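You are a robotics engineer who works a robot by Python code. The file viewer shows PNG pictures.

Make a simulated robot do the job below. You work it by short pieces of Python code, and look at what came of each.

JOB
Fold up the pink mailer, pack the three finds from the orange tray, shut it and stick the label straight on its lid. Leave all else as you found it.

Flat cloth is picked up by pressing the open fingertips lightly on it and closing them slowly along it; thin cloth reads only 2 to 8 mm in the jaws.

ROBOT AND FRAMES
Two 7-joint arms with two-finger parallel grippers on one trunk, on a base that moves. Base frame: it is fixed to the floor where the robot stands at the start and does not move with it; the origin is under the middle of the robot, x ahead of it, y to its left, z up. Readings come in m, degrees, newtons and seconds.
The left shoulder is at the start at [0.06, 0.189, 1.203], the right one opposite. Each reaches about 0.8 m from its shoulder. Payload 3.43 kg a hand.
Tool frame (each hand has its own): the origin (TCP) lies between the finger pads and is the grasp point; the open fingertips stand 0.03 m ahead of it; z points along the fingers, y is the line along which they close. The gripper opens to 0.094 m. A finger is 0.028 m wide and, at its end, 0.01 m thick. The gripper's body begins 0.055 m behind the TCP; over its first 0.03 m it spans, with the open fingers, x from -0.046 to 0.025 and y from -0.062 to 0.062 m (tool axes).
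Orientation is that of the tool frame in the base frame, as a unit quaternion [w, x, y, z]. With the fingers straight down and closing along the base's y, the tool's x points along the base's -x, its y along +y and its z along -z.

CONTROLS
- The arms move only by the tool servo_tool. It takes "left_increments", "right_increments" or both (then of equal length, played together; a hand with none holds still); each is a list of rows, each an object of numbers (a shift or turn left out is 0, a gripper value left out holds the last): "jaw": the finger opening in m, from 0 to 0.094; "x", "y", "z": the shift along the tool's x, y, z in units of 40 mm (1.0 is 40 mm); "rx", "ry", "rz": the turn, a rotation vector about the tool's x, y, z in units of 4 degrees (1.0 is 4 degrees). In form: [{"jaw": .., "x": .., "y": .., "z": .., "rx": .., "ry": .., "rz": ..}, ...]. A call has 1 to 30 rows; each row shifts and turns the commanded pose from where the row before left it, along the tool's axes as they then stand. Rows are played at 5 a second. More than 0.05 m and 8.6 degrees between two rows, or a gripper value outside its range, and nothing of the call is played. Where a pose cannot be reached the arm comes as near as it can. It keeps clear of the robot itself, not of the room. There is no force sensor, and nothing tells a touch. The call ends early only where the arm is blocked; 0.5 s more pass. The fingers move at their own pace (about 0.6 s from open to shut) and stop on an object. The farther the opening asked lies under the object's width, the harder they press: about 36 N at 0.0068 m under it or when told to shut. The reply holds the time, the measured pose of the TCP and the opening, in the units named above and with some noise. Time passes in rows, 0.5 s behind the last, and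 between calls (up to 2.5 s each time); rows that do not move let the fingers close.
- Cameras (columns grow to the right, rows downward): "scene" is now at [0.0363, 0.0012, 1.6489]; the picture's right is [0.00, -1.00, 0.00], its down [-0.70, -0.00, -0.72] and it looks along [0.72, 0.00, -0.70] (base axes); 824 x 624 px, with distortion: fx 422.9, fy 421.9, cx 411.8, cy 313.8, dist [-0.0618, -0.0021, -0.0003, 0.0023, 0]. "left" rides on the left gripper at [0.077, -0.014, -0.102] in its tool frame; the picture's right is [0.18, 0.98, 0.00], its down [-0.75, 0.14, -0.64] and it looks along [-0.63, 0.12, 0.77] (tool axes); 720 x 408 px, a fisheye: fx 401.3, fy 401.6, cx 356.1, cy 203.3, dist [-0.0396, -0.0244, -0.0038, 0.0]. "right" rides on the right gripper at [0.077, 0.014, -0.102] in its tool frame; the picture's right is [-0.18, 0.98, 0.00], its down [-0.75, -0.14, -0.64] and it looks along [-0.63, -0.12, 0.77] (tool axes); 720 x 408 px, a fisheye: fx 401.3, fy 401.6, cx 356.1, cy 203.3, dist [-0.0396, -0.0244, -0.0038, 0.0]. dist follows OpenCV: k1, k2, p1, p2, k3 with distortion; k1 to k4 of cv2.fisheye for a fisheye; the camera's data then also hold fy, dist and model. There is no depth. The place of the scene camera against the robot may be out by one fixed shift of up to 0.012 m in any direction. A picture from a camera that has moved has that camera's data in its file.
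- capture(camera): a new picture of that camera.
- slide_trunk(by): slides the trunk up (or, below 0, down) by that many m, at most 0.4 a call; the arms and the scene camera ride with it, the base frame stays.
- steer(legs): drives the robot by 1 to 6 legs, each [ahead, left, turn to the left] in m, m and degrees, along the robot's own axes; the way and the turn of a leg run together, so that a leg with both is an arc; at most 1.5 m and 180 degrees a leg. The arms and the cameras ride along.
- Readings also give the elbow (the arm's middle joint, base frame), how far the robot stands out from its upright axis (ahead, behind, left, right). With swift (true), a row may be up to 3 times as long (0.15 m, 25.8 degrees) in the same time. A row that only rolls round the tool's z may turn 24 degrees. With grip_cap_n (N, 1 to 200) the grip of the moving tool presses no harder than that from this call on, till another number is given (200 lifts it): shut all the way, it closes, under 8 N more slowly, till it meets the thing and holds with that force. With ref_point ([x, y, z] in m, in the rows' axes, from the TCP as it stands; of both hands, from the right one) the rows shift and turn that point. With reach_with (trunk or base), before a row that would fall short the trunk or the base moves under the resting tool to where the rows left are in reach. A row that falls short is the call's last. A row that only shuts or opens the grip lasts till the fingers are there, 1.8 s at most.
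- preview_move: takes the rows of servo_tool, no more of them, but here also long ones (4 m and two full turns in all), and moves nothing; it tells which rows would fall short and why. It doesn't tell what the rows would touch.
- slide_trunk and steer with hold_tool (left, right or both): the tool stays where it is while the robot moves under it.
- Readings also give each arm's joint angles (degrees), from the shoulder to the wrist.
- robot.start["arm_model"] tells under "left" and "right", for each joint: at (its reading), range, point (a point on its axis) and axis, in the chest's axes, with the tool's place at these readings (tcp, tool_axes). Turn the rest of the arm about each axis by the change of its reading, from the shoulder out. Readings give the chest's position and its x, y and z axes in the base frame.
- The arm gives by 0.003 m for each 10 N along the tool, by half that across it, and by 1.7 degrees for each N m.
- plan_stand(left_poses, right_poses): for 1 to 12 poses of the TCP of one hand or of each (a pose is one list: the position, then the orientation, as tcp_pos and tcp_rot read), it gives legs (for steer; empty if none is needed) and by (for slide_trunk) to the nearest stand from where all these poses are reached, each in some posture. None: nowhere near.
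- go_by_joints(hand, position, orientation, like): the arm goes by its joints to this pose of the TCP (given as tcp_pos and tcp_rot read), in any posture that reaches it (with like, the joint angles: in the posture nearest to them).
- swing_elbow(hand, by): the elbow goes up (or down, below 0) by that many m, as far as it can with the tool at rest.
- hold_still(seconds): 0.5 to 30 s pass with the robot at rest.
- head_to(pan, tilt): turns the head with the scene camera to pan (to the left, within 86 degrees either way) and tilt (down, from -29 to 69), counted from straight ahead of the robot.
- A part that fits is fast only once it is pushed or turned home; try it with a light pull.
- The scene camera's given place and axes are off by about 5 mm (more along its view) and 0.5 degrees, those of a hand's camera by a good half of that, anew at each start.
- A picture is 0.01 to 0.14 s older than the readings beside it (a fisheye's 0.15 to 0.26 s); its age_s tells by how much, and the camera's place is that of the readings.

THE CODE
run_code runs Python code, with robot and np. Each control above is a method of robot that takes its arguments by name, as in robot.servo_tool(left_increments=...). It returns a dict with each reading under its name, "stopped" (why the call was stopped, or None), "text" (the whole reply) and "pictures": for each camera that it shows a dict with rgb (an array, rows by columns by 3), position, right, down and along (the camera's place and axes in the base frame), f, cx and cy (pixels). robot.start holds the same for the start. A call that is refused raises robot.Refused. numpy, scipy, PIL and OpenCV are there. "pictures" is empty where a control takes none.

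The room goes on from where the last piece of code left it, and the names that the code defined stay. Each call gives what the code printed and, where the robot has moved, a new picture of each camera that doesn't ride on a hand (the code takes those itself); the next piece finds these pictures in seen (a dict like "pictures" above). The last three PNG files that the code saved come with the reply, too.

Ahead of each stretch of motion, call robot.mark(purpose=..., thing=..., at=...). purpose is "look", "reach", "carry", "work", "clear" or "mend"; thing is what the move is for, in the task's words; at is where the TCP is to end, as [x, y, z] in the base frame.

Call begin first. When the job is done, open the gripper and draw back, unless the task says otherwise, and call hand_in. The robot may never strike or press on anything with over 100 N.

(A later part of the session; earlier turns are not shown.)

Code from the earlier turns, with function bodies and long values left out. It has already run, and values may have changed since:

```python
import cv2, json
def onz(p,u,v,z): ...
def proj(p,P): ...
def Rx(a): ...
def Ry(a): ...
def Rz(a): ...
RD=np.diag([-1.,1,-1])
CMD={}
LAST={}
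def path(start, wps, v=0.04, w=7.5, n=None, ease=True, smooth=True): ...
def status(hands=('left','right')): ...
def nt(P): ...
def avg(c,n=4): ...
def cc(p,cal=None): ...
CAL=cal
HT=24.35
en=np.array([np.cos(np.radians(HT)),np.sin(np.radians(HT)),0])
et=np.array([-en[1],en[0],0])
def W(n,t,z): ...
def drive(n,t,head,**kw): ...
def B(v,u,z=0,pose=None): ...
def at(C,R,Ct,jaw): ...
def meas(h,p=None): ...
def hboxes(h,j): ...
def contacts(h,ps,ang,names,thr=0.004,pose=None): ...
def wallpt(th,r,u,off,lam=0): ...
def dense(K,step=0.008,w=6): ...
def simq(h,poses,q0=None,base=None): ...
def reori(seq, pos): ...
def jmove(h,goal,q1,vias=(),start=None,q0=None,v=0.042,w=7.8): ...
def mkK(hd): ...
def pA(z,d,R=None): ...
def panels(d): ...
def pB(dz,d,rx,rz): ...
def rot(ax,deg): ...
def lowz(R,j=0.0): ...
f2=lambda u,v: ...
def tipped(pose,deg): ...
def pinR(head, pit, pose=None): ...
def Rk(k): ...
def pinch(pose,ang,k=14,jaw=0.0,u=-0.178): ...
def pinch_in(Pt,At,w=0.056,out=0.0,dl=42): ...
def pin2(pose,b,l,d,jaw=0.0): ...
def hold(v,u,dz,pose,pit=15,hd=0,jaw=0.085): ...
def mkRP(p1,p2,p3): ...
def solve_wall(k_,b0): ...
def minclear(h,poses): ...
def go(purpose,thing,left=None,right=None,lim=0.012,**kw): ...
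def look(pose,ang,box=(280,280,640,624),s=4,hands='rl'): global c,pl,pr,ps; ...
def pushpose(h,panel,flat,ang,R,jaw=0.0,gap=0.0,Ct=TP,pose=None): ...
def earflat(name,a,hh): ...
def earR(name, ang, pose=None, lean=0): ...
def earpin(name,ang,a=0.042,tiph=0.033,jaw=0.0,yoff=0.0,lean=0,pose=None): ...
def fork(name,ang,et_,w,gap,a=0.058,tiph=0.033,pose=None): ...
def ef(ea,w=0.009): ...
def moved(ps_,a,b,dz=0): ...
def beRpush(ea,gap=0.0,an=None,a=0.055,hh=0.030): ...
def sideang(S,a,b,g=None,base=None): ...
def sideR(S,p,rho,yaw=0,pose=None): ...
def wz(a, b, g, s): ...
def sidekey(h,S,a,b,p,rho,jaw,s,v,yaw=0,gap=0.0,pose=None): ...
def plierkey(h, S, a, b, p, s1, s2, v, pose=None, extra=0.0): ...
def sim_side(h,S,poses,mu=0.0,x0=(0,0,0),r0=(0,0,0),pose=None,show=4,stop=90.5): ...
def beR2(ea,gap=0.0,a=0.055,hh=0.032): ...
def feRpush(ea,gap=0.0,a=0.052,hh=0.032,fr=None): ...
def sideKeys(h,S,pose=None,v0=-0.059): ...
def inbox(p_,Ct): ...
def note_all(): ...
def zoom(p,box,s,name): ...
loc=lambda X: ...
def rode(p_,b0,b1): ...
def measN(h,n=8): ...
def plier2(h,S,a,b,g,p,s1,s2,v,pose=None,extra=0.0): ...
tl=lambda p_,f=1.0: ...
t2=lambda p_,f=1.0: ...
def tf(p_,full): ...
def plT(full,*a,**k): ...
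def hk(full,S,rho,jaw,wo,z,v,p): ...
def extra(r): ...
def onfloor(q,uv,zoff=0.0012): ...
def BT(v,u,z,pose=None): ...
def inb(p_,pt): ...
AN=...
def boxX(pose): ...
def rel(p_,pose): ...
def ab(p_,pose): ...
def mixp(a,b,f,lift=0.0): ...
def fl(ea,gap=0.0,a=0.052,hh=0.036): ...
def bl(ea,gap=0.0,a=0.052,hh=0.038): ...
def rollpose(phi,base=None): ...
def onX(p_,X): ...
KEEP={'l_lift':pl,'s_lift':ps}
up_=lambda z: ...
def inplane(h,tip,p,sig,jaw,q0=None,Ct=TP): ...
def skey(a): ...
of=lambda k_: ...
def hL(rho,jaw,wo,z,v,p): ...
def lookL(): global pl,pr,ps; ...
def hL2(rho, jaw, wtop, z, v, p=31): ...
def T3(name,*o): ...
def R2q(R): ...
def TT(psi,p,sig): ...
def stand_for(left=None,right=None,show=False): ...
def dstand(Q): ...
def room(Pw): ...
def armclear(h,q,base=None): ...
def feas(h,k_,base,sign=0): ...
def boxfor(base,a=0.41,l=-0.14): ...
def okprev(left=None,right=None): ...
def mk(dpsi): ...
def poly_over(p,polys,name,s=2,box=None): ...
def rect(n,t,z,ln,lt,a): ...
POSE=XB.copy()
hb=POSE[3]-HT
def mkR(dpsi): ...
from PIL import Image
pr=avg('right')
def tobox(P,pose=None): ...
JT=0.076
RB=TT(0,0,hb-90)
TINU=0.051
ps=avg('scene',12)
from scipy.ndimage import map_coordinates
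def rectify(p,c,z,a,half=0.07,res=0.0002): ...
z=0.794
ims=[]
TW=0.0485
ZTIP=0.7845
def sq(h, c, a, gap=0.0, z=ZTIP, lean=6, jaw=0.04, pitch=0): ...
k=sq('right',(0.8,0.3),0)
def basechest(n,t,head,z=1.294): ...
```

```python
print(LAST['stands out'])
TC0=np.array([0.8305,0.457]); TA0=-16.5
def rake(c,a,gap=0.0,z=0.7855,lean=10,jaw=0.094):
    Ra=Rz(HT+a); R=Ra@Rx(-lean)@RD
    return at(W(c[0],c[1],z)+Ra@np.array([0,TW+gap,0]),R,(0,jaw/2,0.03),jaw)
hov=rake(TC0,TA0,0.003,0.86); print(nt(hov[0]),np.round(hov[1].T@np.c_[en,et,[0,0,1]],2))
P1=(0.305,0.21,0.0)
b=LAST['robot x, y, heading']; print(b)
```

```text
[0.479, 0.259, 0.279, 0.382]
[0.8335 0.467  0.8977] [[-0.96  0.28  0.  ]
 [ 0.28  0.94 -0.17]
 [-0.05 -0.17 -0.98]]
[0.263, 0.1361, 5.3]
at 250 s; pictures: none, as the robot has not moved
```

```python
def bxy(n,t,head): return np.r_[W(n,t,0)[:2],HT+head]
b0=np.array(LAST['robot x, y, heading']); b1=bxy(*P1)
hovH=rake(TC0,TA0,0.003,0.875)
pre=rode(hovH,b1,b0); print('pre',nt(pre[0]))
dn=path(CMD['left'],[(B(0.004,TINU-0.001,0.0335),RB,JT)],v=0.016,n=4)
s0=(dn[-1][0],RB,0.094)
up=path(s0,[(B(0.004,TINU,0.09),RB,0.094),(B(0.012,TINU+0.02,0.155),TT(0,0,hb-85),0.094),(W(0.775,-0.07,0.95),TT(0,0,-70),0.094),tuple(pre)],v=0.042)
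Q,wst=simq('left',dn+up); print(wst,len(up))
for i in list(range(0,len(Q),2))+[len(Q)-1]:
    x=(dn+up)[i]
    print(np.round(nt(x[0]),3),np.round(Q[i]),round(armclear('left',Q[i])['sheet'],3),{k:round(v,3) for k,v in minclear('left',[x]).items() if v<0.04},contacts('left',x,AN,['lid','dustL','dustR','tuck','outL','front','back'],0.015))
def ridecheck(b0,b1,poses,qs,zc=None,N=6,ang=None):
    zc=LAST['chest position'][2] if zc is None else zc
    for f in np.linspace(0,1,N):
        bb=b0+(b1-b0)*f; base=(*nt([bb[0],bb[1],0])[:2]+np.array([0.004,-0.005]),zc,bb[2]); o=[]
        for h in poses:
            x=rode(poses[h],b0,bb)
            o.append((h[0],np.round(nt(x[0]),2).tolist(),round(armclear(h,qs[h],base)['sheet'],3),{k:round(v,3) for k,v in minclear(h,[x]).items() if v<0.05},contacts(h,x,ang or AN,['lid','dustL','dustR','tuck'],0.03)))
        print(round(f,2),o)
ridecheck(b0,b1,{'left':up[-1],'right':CMD['right']},{'left':Q[-1],'right':np.array(LAST['right_joint angles'])})
print(okprev(left=dn+up))
```

```text
pre [0.8791 0.086  0.9127]
0.09096659677385857 14
[ 0.664 -0.205  0.856] [-37.  69.  35.  49.   0.  27. -54.] 0.166 {} {}
[ 0.663 -0.205  0.821] [-37.  77.  33.  43.   0.  27. -54.] 0.152 {('table', 'finger'): 0.015} {}
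[ 0.663 -0.205  0.836] [-37.  73.  34.  46.   0.  27. -54.] 0.159 {('table', 'finger'): 0.03} {'lid:shank': 12.6, 'back:shank': 12.6}
[ 0.671 -0.196  0.922] [-36.  54.  39.  58.   0.  29. -52.] 0.172 {} {}
[ 0.7   -0.163  0.943] [-30.  49.  41.  62.   0.  28. -46.] 0.147 {} {}
[ 0.743 -0.112  0.949] [-21.  47.  42.  64.   0.  27. -40.] 0.119 {} {}
[ 0.785 -0.056  0.949] [-11.  47.  41.  64.   2.  28. -38.] 0.112 {} {}
[0.827 0.004 0.939] [ -0.  52.  39.  59.   9.  32. -40.] 0.136 {} {}
[0.869 0.07  0.918] [ 11.  62.  33.  50.  13.  40. -40.] 0.175 {} {}
[0.879 0.086 0.913] [ 13.  66.  31.  48.  13.  42. -39.] 0.184 {} {}
0.0 [('l', [0.88, 0.09, 0.91], 0.184, {}, {}), ('r', [0.57, -0.43, 1.0], 0.417, {}, {})]
0.2 [('l', [0.88, 0.16, 0.91], 0.176, {}, {}), ('r', [0.6, -0.37, 1.0], 0.361, {}, {})]
0.4 [('l', [0.87, 0.24, 0.91], 0.165, {}, {}), ('r', [0.63, -0.31, 1.0], 0.301, {}, {})]
0.6 [('l', [0.86, 0.32, 0.91], 0.152, {}, {}), ('r', [0.66, -0.25, 1.0], 0.242, {}, {})]
0.8 [('l', [0.85, 0.39, 0.91], 0.136, {}, {}), ('r', [0.69, -0.19, 1.0], 0.186, {}, {})]
1.0 [('l', [0.83, 0.47, 0.91], 0.123, {}, {}), ('r', [0.71, -0.12, 1.0], 0.136, {}, {})]
True
at 250 s; pictures: scene
```

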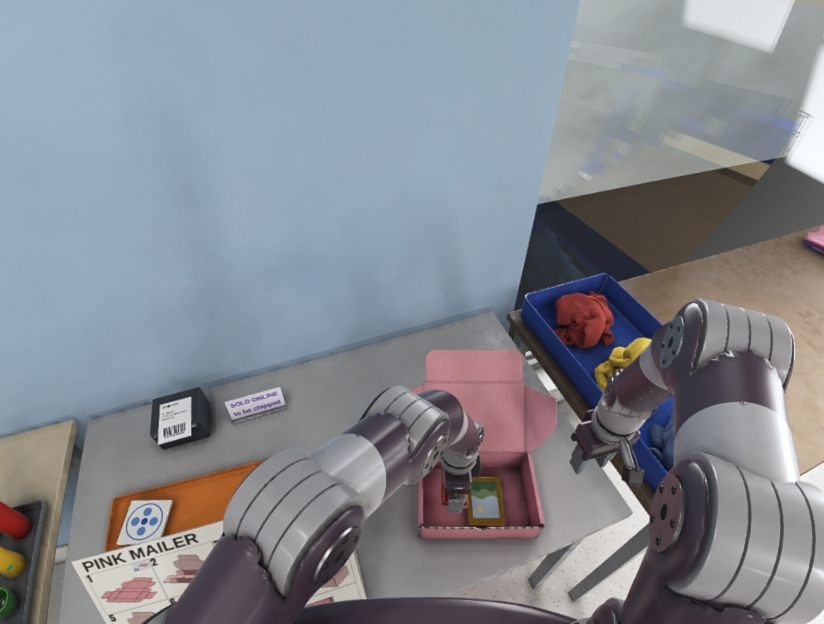

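```python
dn=path(CMD['left'],[(B(0.001,TINU-0.001,0.0335),RB,JT)],v=0.016,n=4)
s0=(dn[-1][0],RB,0.094)
up=path(s0,[(B(0.001,TINU,0.09),RB,0.094),(B(0.012,TINU+0.02,0.155),TT(0,0,hb-85),0.094),(W(0.775,-0.07,0.95),TT(0,0,-70),0.094),tuple(pre)],v=0.042)
r=go('carry','red tin (a find)',left=dn,lim=0.005)
if r and not r['stopped']:
    r=go('clear','red tin (a find)',left=[s0]+up[:3],lim=0.005)
    if r and not r['stopped']:
        r=go('reach','tile (a find)',left=up[3:])
look(POSE,AN,box=(380,330,620,560),s=6,hands='')
Image.fromarray(pr['rgb']).resize((1440,816),Image.LANCZOS).save('r.png')
KEEP['r_two']=pr; KEEP['s_two']=ps
```

```text
every row is in reach
t 250.8 rows 4
left pos [0.6857 0.0866 0.8145] err mm [0.3 0.8 1. ] rot err [-0.2 -0.   0.1] jaw 0.0841 q [-37.6, 77.2, 32.7, 43.1, 0.2, 26.7, -53.6]
every row is in reach
t 252.3 rows 4
left pos [0.6939 0.0976 0.9226] err mm [ 2.9 -0.9  0.5] rot err [-0.2  0.2  0.3] jaw 0.0939 q [-35.7, 54.0, 38.5, 58.7, 0.6, 28.6, -52.5]
every row is in reach
t 255.8 rows 11
left pos [0.7679 0.444  0.9136] err mm [2.4 3.2 0.9] rot err [-0.   0.1  0. ] jaw 0.0939 q [12.9, 64.3, 31.0, 47.7, 13.1, 42.6, -39.1]
at 256 s; pictures: scene, s.png, r.png
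```

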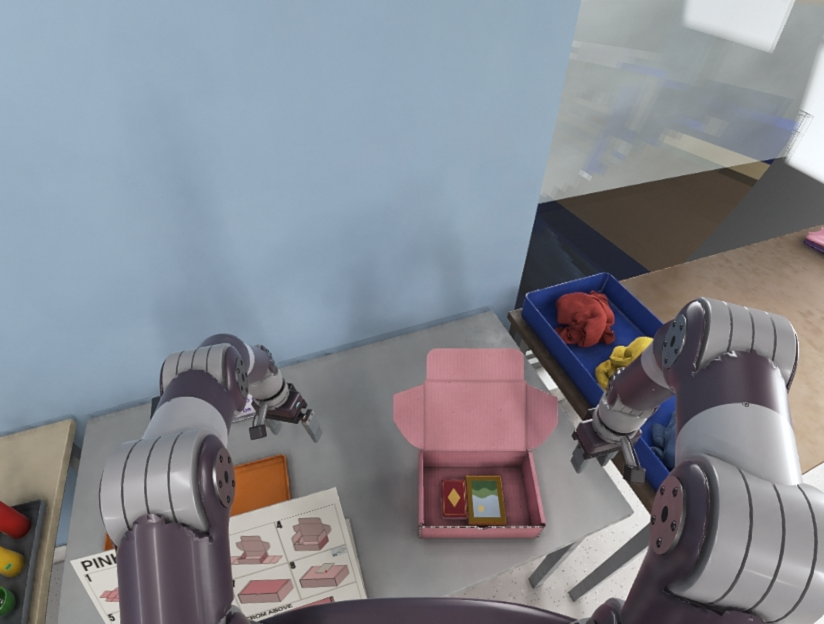

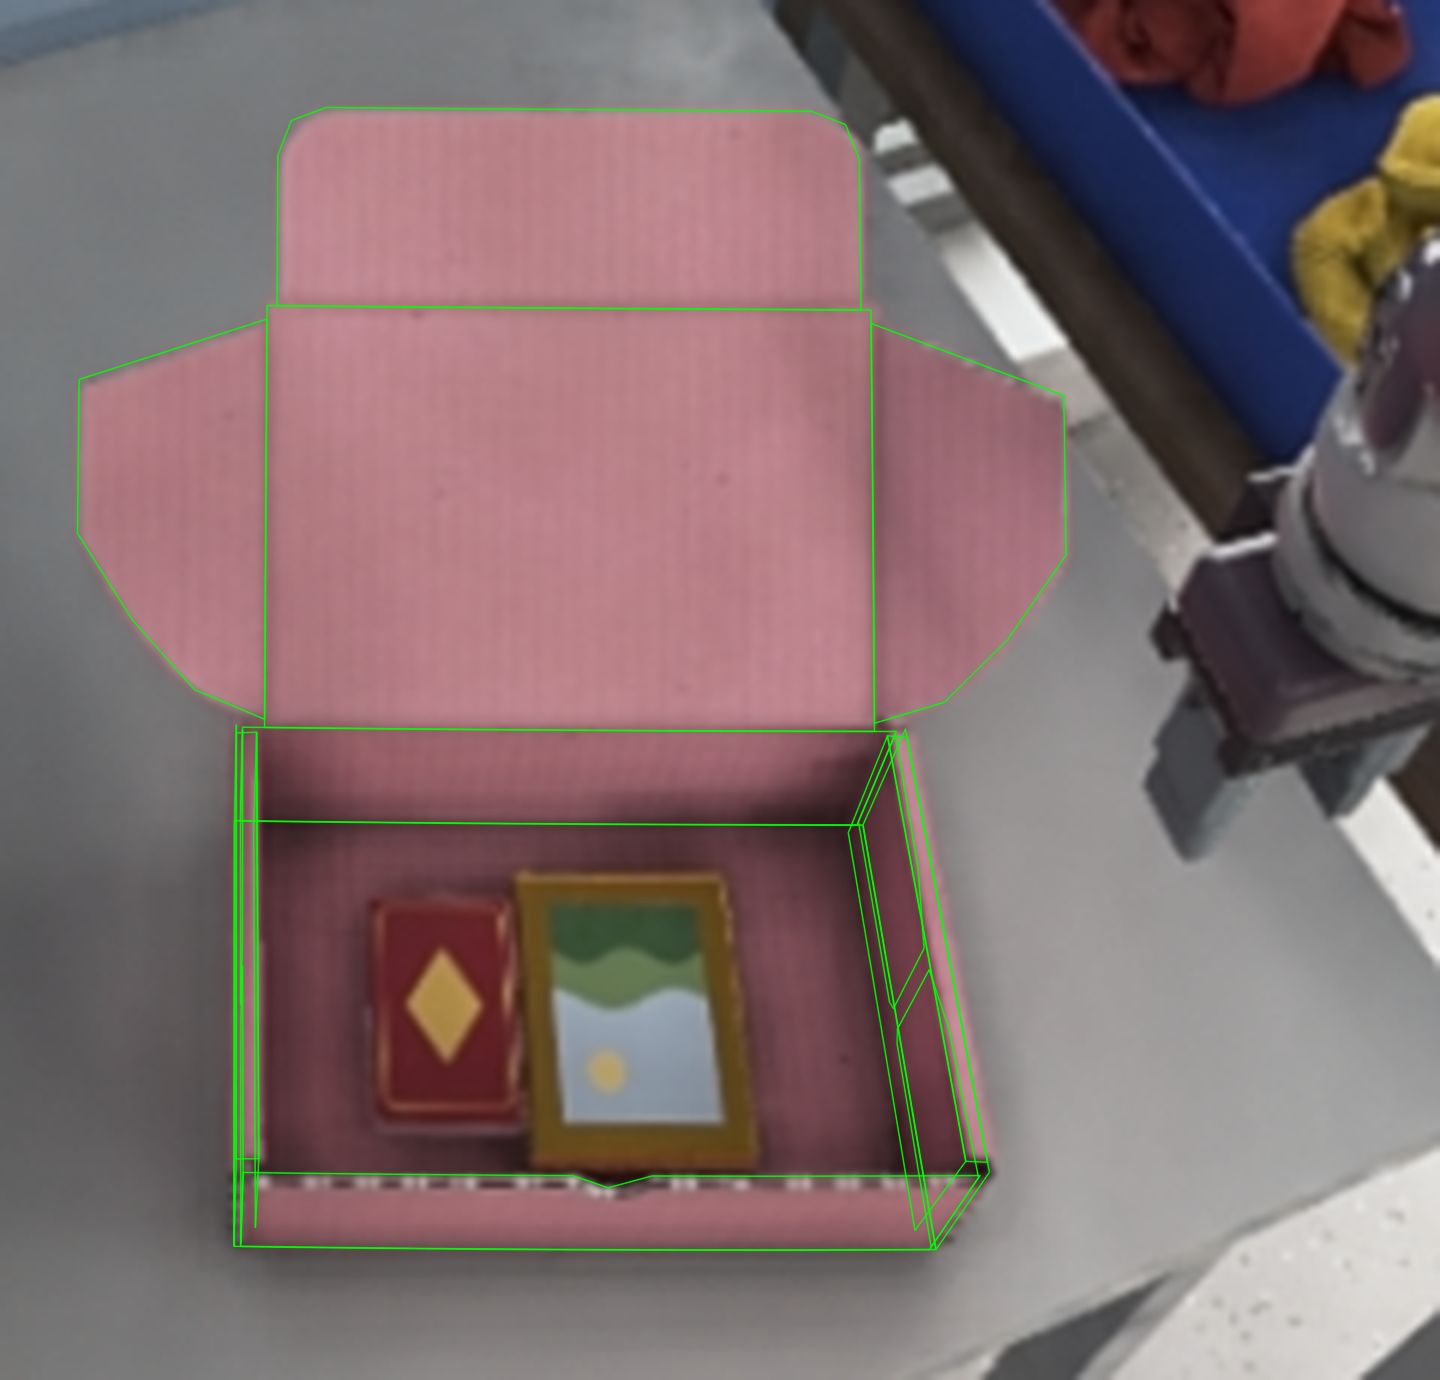

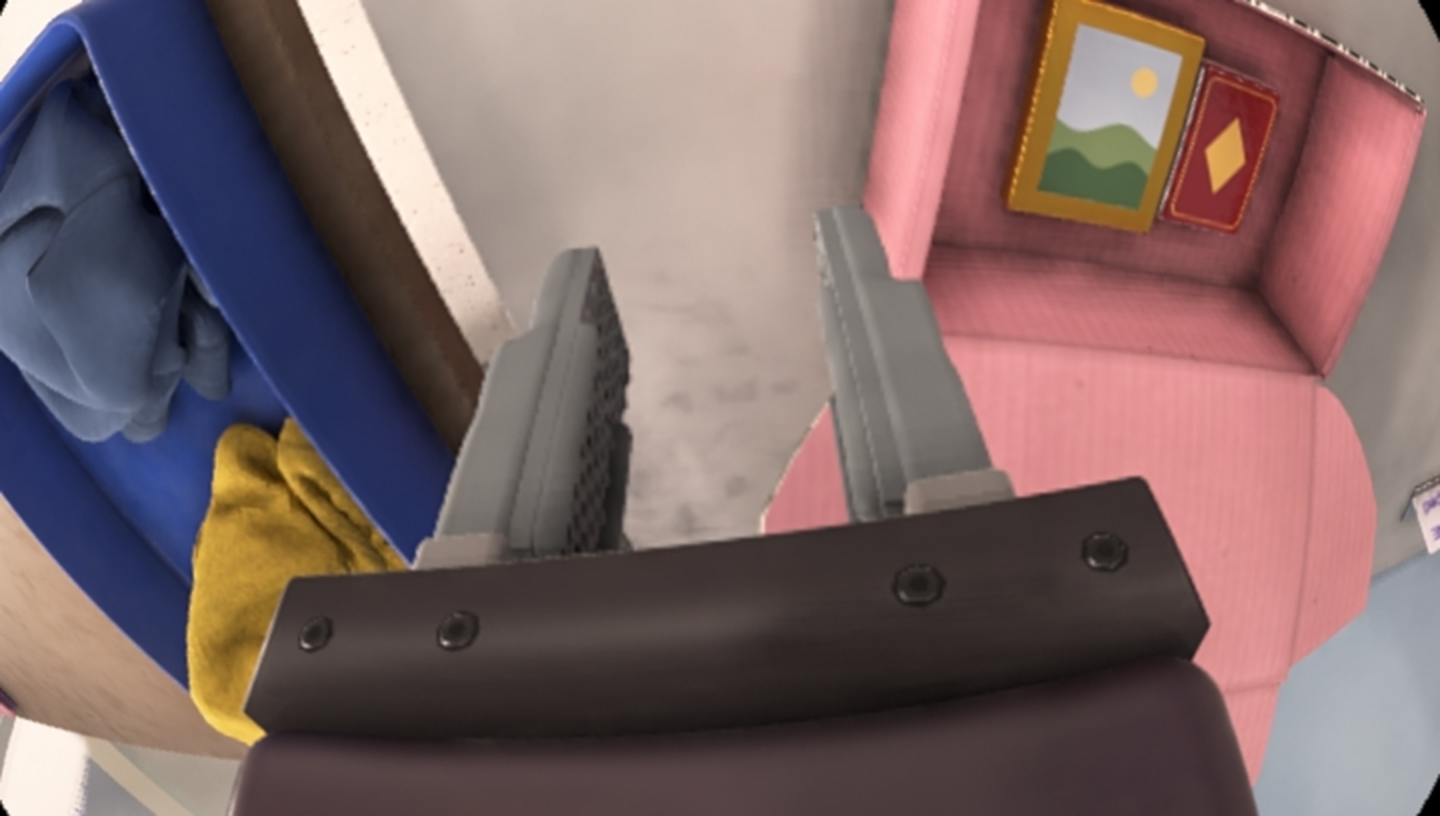

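```python
robot.mark(purpose='reach',thing='tile (a find)',at=list(map(float,hovH[0])))
r=drive(P1[0],P1[1],HT+P1[2])
CMD['left'][2]=0.094; CMD['right'][2]=0.04
status()
ps=avg('scene'); pl=avg('left'); KEEP['l_tile']=pl
poly_over(pl,[rect(TC0[0],TC0[1],0.794,0.097,0.097,TA0)],'l.png')
Image.fromarray(ps['rgb']).resize((1648,1248),Image.LANCZOS).save('s.png')
```

```text
stopped None base nt [0.3085 0.2106 0.    ] 24.5 chest [0.195, 0.3194, 1.292] [0.591, 0.261, 0.351, 0.381]
left pos [0.565  0.7773 0.9128] err mm [0. 0. 0.] rot err [0. 0. 0.] jaw 0.0939 q [13.0, 64.4, 31.0, 47.7, 13.1, 42.5, -39.2]
right pos [0.7019 0.1874 1.0002] err mm [0. 0. 0.] rot err [0. 0. 0.] jaw 0.0403 q [22.0, 28.5, 45.0, 84.6, 0.0, 21.5, -35.6]
at 258 s; pictures: scene, l.png, s.png
```

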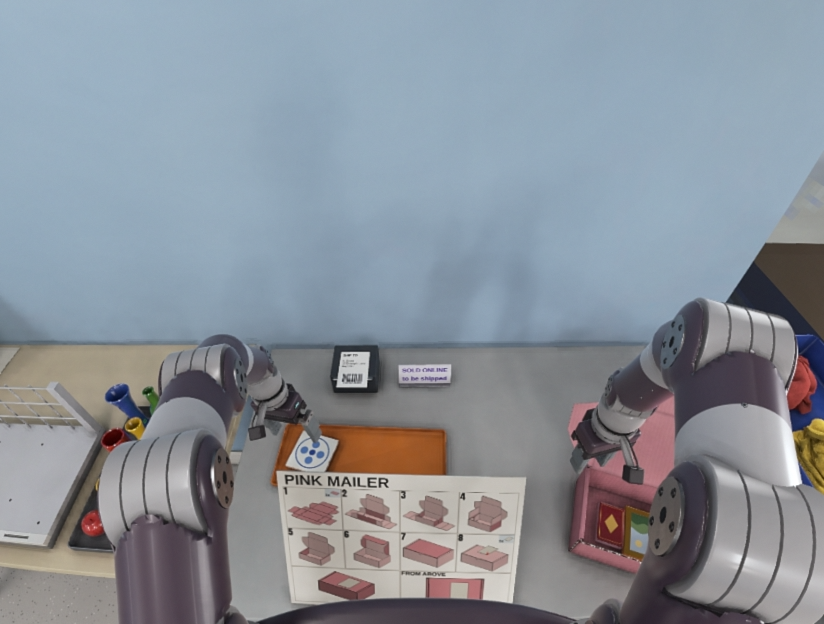

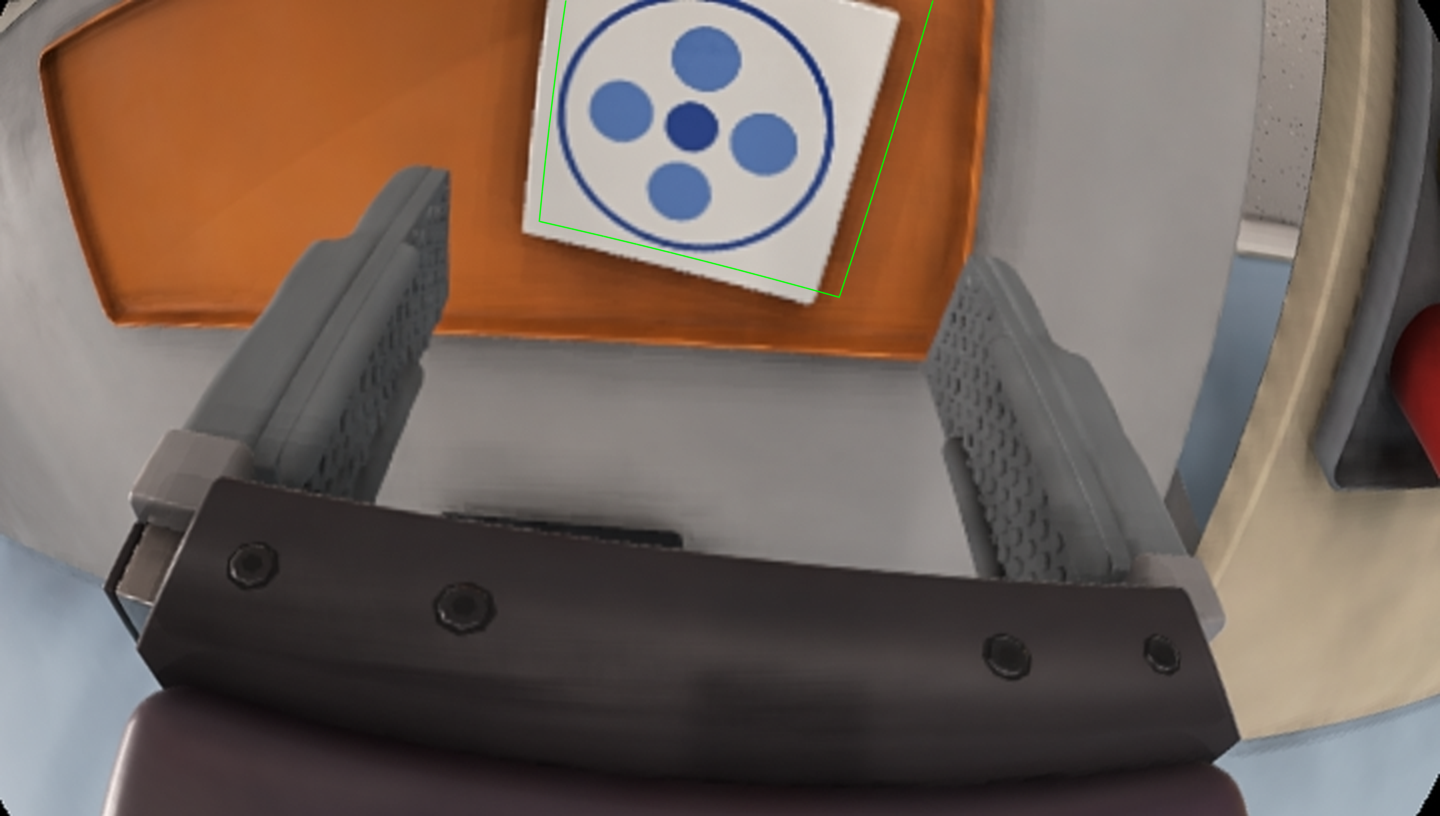

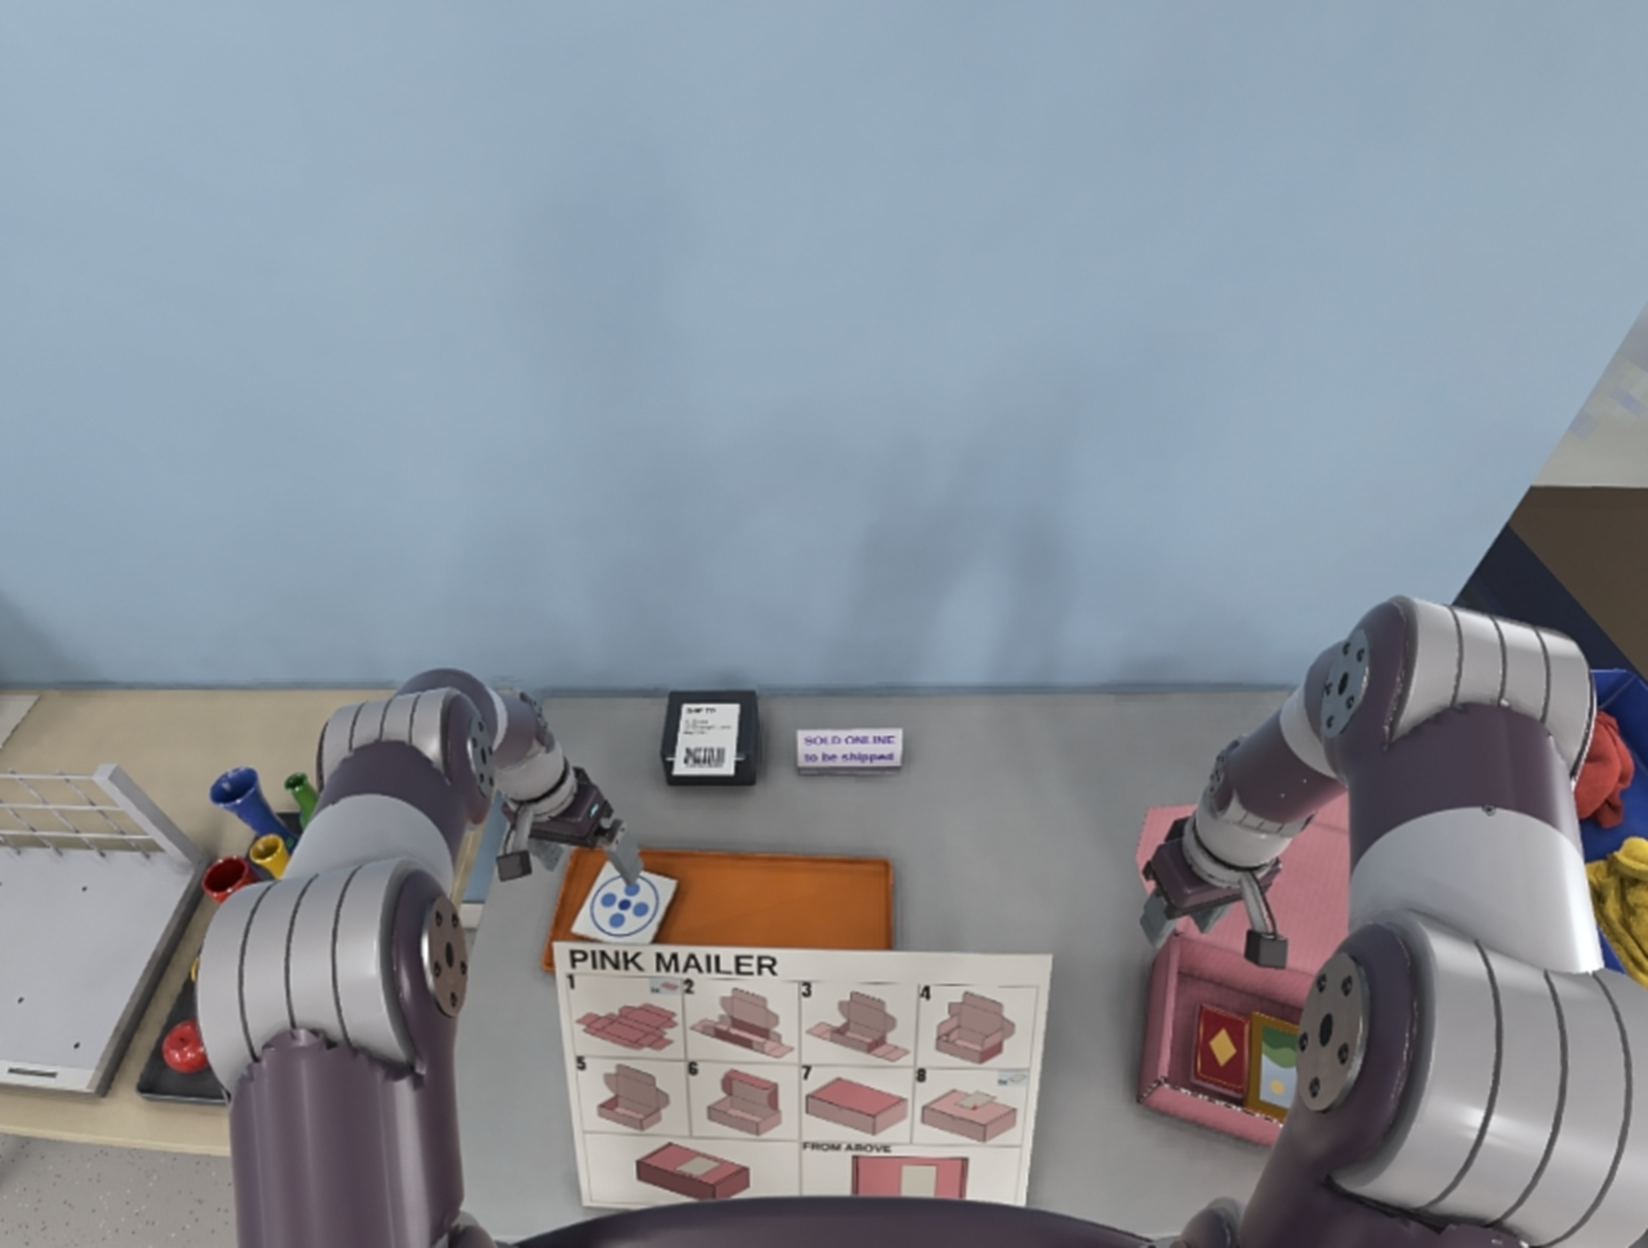

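```python
ps=avg('scene',8); pl=avg('left'); KEEP['l_tile']=pl; KEEP['s_P1']=ps
print(LAST['clock'], LAST['robot x, y, heading'], nt(pl['position']), {k:v for k,v in pl.items() if k in('age_s',)})
poly_over(pl,[rect(TC0[0],TC0[1],0.794,0.097,0.097,TA0)],'l.png')
poly_over(ps,[rect(TC0[0],TC0[1],0.794,0.097,0.097,TA0)],'s.png',s=10,box=(260,410,380,490))
print(CAL)
```

```text
258.0 [0.1942, 0.319, 24.5] [0.7626 0.4992 1.0153] {'age_s': 0.206}
{'scene': array([-0.0034, -0.0007,  0.0111, -0.0086,  0.0068,  0.0094]), 'left': array([ 0.0012, -0.0004,  0.0074, -0.0057,  0.0014,  0.004 ]), 'right': array([-0.0009, -0.001 , -0.0041,  0.0008,  0.0031, -0.0021])}
at 258 s; pictures: l.png, s.png
```

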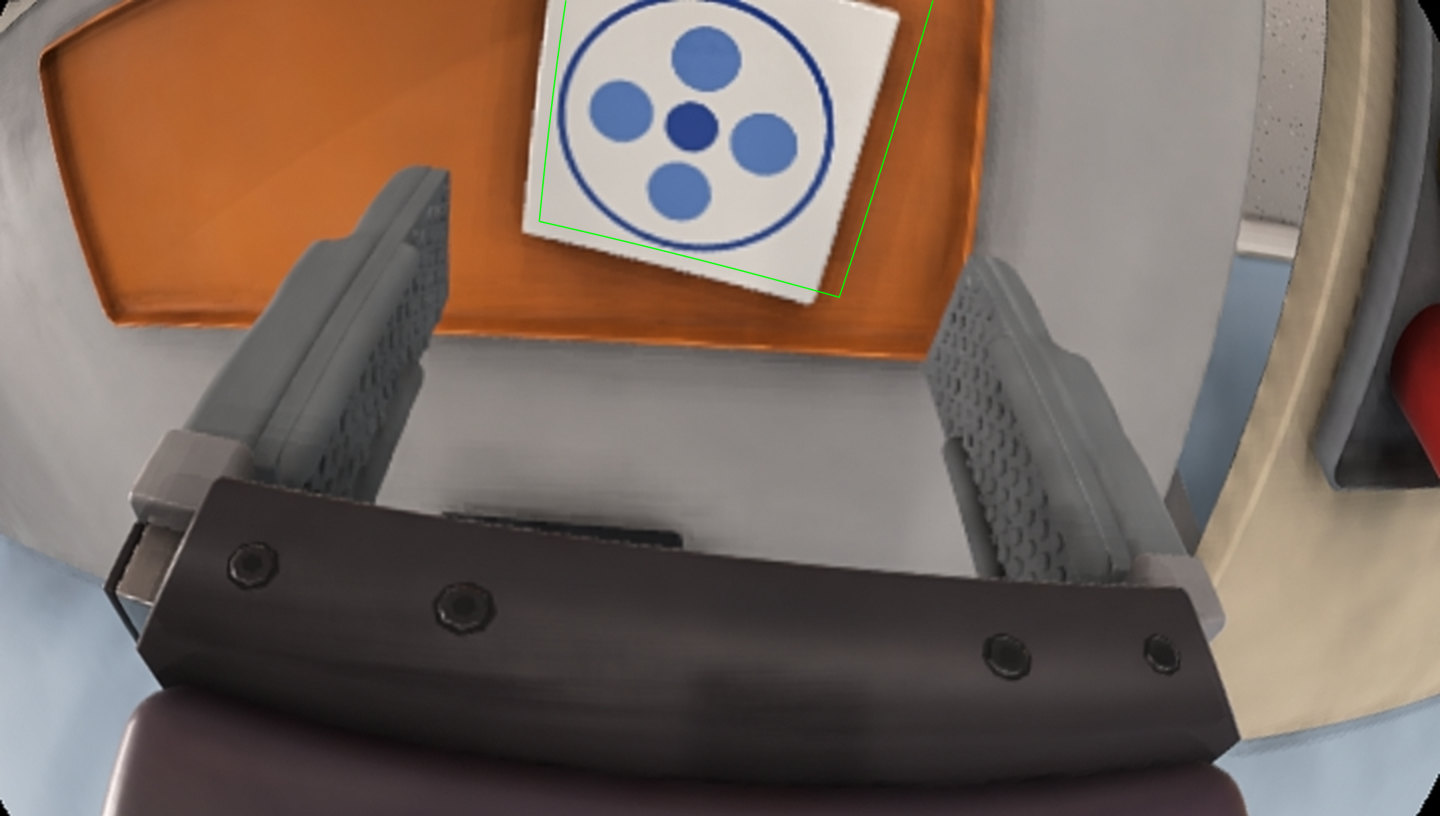

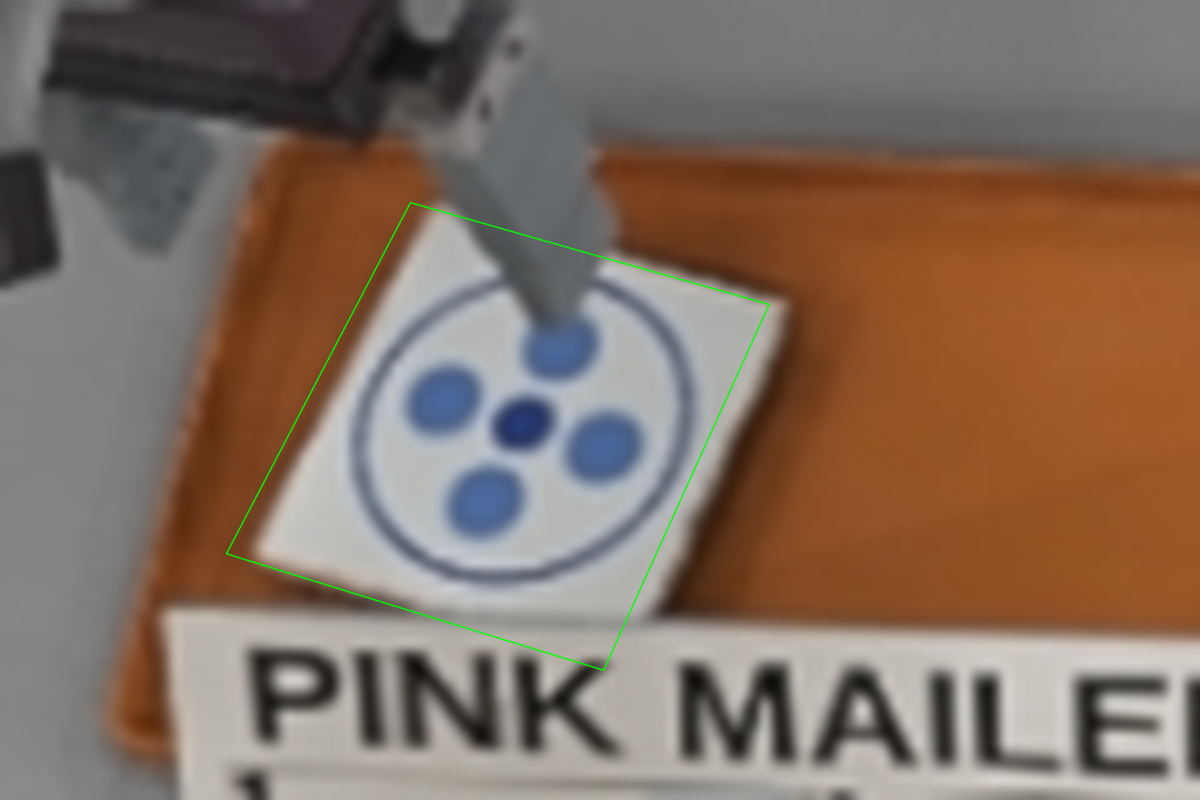

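```python
f2=lambda u,v:((u-.5)/2,(v-.5)/2)
o1=(cc(KEEP['l_tile']),f2(691.5,126)); o2=(cc(KEEP['l_fr']),f2(1270,319)); o3=(cc(KEEP['l_fr2']),f2(1355,404))
o4=(cc(KEEP['s_P1']),(260+(524+.5)/10-.5,410+(423+.5)/10-.5)); o5=(cc(KEEP['s_tile']),(105+(632+.5)/16-.5,485+(582+.5)/16-.5))
T3('hand 3',o1,o2,o3); T3('hand 2',o1,o2); T3('now',o1,o4); X=T3('all',o1,o2,o3,o4,o5)
ims=[]
for (p,uv) in (o1,o4):
    z=0.7915
    c_=nt(onz(p,*uv,z)); print(c_)
    im=rectify(p,c_,z,-16.5,half=0.0875,res=0.00025).copy()
    h=int(0.047/0.00025); cv2.rectangle(im,(350-h,350-h),(350+h,350+h),(0,255,0),1); ims.append(im)
Image.fromarray(np.hstack(ims)).save('s.png')
```

```text
hand 3 [0.8331 0.4502 0.7967] [0.0008, 0.0015, 0.0011]
hand 2 [0.8326 0.4504 0.798 ] [0.0009, 0.0009]
now [0.832  0.4507 0.7969] [0.0019, 0.0019]
all [0.8321 0.4509 0.796 ] [0.0022, 0.0011, 0.0018, 0.0016, 0.0023]
[0.8355 0.4487 0.7915]
[0.8328 0.4525 0.7915]
at 258 s; pictures: s.png
```

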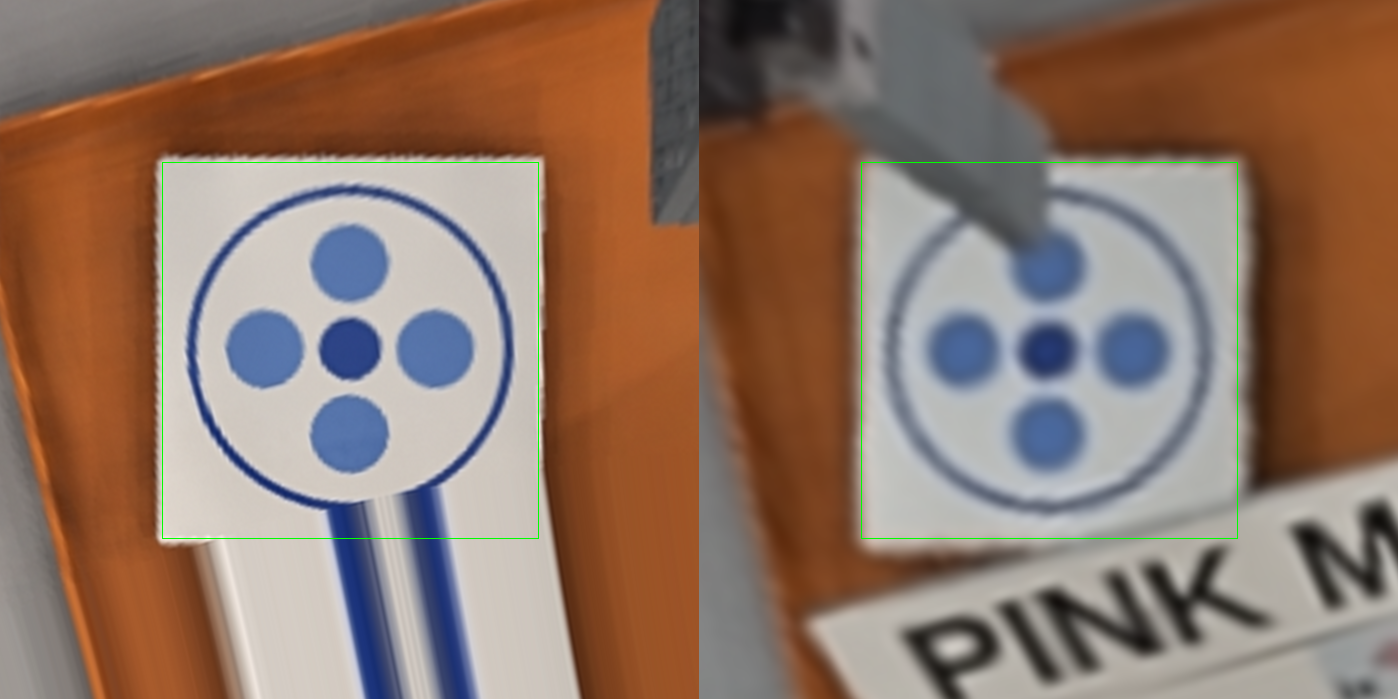

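```python
TW=0.0483; TC0=np.array([0.8345,0.450])
dn=path(CMD['left'],[rake(TC0,TA0,0.006,0.815),rake(TC0,TA0,0.005,0.7865)],v=0.028)
def arc(L,N):
    out=[];c=TC0.copy();ss=np.linspace(0,1,201);cs=[c.copy()]
    for s in ss[1:]:
        a=np.radians(TA0*(1-s)); c=c+L/200*np.array([np.sin(a),-np.cos(a)]); cs.append(c.copy())
    wt=np.ones(N); wt[0]=0.5; wt[-1]=0.4; wt[-2]=0.8; f=np.cumsum(wt)/wt.sum()
    return [(cs[int(round(x*200))],TA0*(1-x)) for x in f]
A_=arc(0.147,12); TC1=A_[-1][0]; print(TC1)
push=[rake(TC0,TA0,0.0,0.7865)]+[rake(c_,a_,0.0,0.7865) for c_,a_ in A_]
Q,wst=simq('left',dn+push); print(wst,len(dn),len(push))
for i in list(range(0,len(Q),3))+[len(Q)-1]:
    x=(dn+push)[i]; print(np.round(nt(x[0]),3),np.round(Q[i]),round(armclear('left',Q[i])['sheet'],3),{k:round(v,3) for k,v in minclear('left',[x]).items() if v<0.05})
JS=0.045
rh=sq('right',TC1,0,gap=0.035,z=0.85,jaw=JS)
rp=path(CMD['right'],[(W(0.785,-0.07,1.005),TT(0,0,25),0.04),(W(0.812,0.06,0.96),TT(0,0,65),JS),rh],v=0.035,n=len(push))
Q,wst=simq('right',rp); print(wst,len(rp))
for i in range(0,len(Q),2):
    x=rp[i]; print(np.round(nt(x[0]),3),np.round(Q[i]),round(armclear('right',Q[i])['sheet'],3),{k:round(v,3) for k,v in minclear('right',[x]).items() if v<0.06},contacts('right',x,AN,['lid','dustL','tuck'],0.04))
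print(okprev(left=dn))
```

```text
[0.8136 0.305 ]
0.04911845581494199 5 13
[0.836 0.471 0.901] [ 12.  68.  30.  45.  13.  43. -39.] 0.127 {}
[0.838 0.462 0.834] [ 11.  84.  24.  35.  13.  43. -38.] 0.093 {('table', 'finger'): 0.019}
[0.835 0.451 0.824] [ 10.  85.  24.  35.  14.  42. -37.] 0.084 {('table', 'finger'): 0.009, ('sheet', 'body'): 0.044}
[0.825 0.411 0.824] [  6.  79.  29.  40.  17.  36. -31.] 0.081 {('table', 'finger'): 0.009, ('sheet', 'body'): 0.035}
[0.818 0.37  0.824] [  1.  77.  32.  43.  19.  32. -24.] 0.079 {('table', 'finger'): 0.009, ('sheet', 'body'): 0.029}
[0.814 0.328 0.824] [ -5.  75.  33.  44.  21.  29. -16.] 0.076 {('table', 'finger'): 0.009, ('sheet', 'body'): 0.027}
[0.814 0.312 0.824] [ -7.  76.  33.  44.  22.  28. -13.] 0.075 {('table', 'finger'): 0.009, ('sheet', 'body'): 0.027}
0.07657676978584448 13
[ 0.737 -0.108  1.003] [ 19.  31.  43.  81.  -0.  25. -35.] 0.133 {} {}
[ 0.788 -0.064  1.005] [ 12.  38.  38.  73.  -0.  31. -38.] 0.138 {} {}
[ 0.802 -0.014  0.993] [  5.  41.  37.  71.  -0.  31. -47.] 0.126 {} {}
[0.809 0.036 0.971] [ -2.  45.  37.  67.  -0.  30. -56.] 0.118 {} {}
[0.815 0.092 0.945] [ -8.  51.  36.  63.   3.  30. -65.] 0.114 {} {}
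[0.816 0.155 0.909] [-15.  60.  34.  56.   8.  30. -74.] 0.106 {} {}
[0.814 0.205 0.878] [-20.  68.  31.  48.  11.  31. -79.] 0.098 {} {}
True
at 258 s; pictures: scene
```

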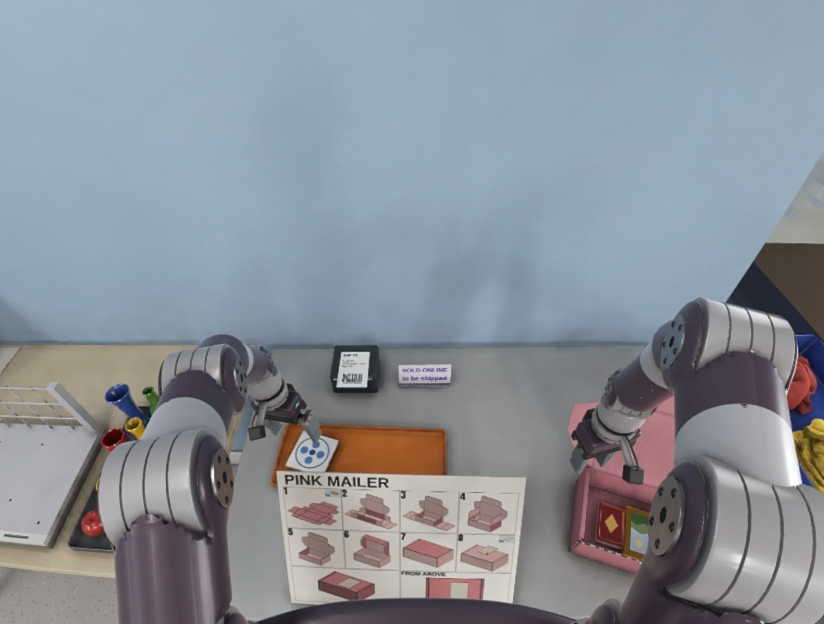

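```python
r=go('reach','tile (a find)',left=dn,lim=0.004)
pl=avg('left'); KEEP['l_rk']=pl
poly_over(pl,[rect(TC0[0],TC0[1],0.7905,0.0966,0.0966,TA0)],'l.png')
m=meas('left'); print(nt(m[0]+m[1]@np.array([0,0.047,0.03])))
```

```text
every row is in reach
t 259.4 rows 5
left pos [0.5742 0.766  0.8244] err mm [ 1.1 -0.2  0.2] rot err [-0.1 -0.  -0.1] jaw 0.0939 q [11.3, 85.1, 23.4, 34.4, 13.4, 42.5, -38.4]
[0.8499 0.4994 0.7863]
at 259 s; pictures: scene, l.png
```

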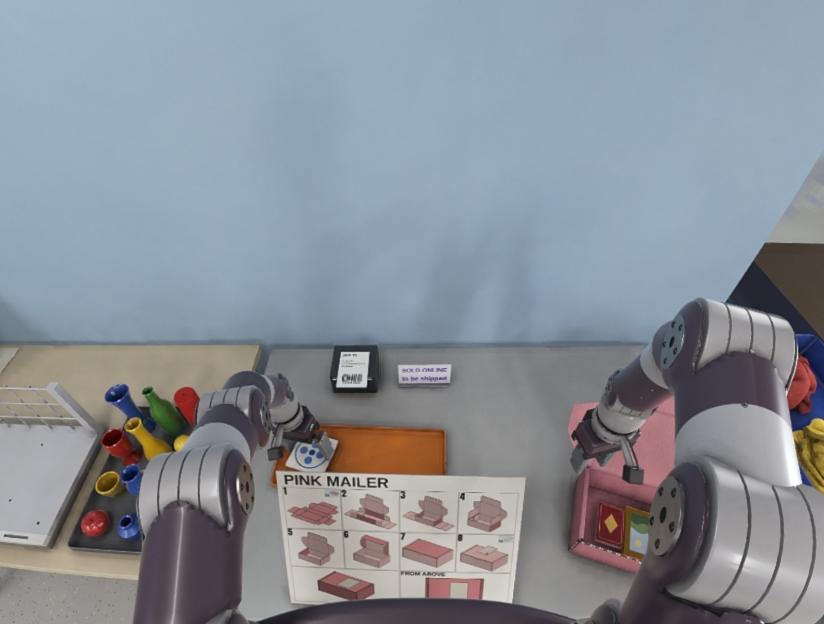

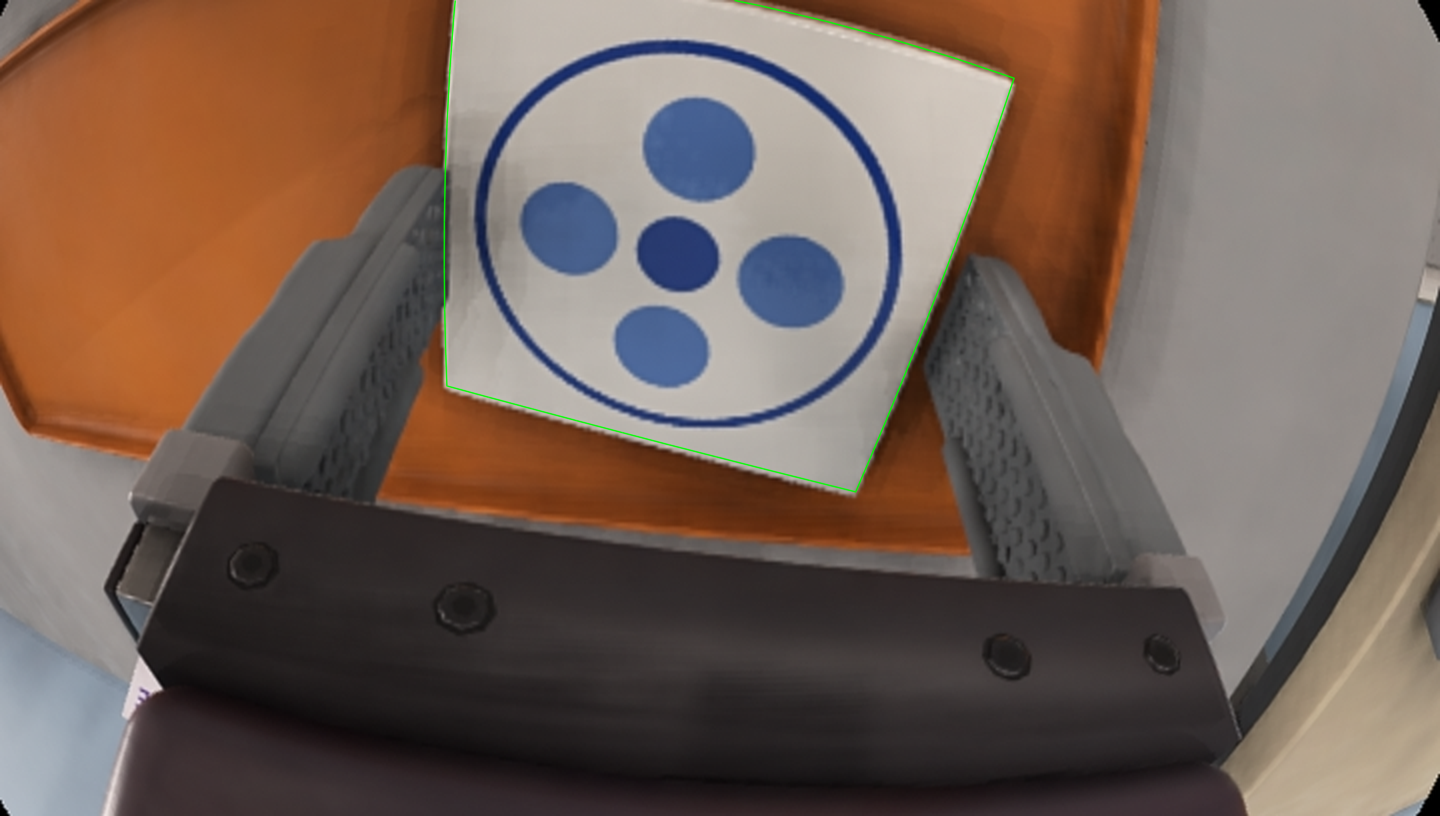

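```python
ZR=0.7855
push=[rake(TC0,TA0,0.0,ZR)]+[rake(c_,a_,0.0,ZR) for c_,a_ in A_]
rh=sq('right',TC1,0,gap=0.075,z=0.86,jaw=JS)
rp=path(CMD['right'],[(W(0.785,-0.075,1.005),TT(0,0,25),0.04),(W(0.812,0.04,0.965),TT(0,0,65),JS),rh],v=0.035,n=len(push))
r=go('work','tile (a find)',left=push,right=rp,lim=0.004,main='left')
ps=avg('scene'); pl=avg('left'); pr=avg('right')
R_=[rect(TC1[0],TC1[1],0.7905,0.0966,0.0966,0)]
poly_over(pl,R_,'l.png'); poly_over(pr,R_,'r.png')
```

```text
every row is in reach
t 263.0 rows 13
left pos [0.6139 0.6193 0.8243] err mm [ 1.4 -0.6  1.1] rot err [ 0.2  0.3 -0.1] jaw 0.0939 q [-7.0, 75.3, 32.2, 45.5, 21.2, 27.6, -12.2]
right pos [0.6757 0.4851 0.8869] err mm [ 2.4 -0.4 -1.5] rot err [ 0.1 -0.2 -0.1] jaw 0.0449 q [-15.0, 63.4, 33.5, 53.2, 12.1, 28.4, -85.5]
at 263 s; pictures: scene, l.png, r.png
```

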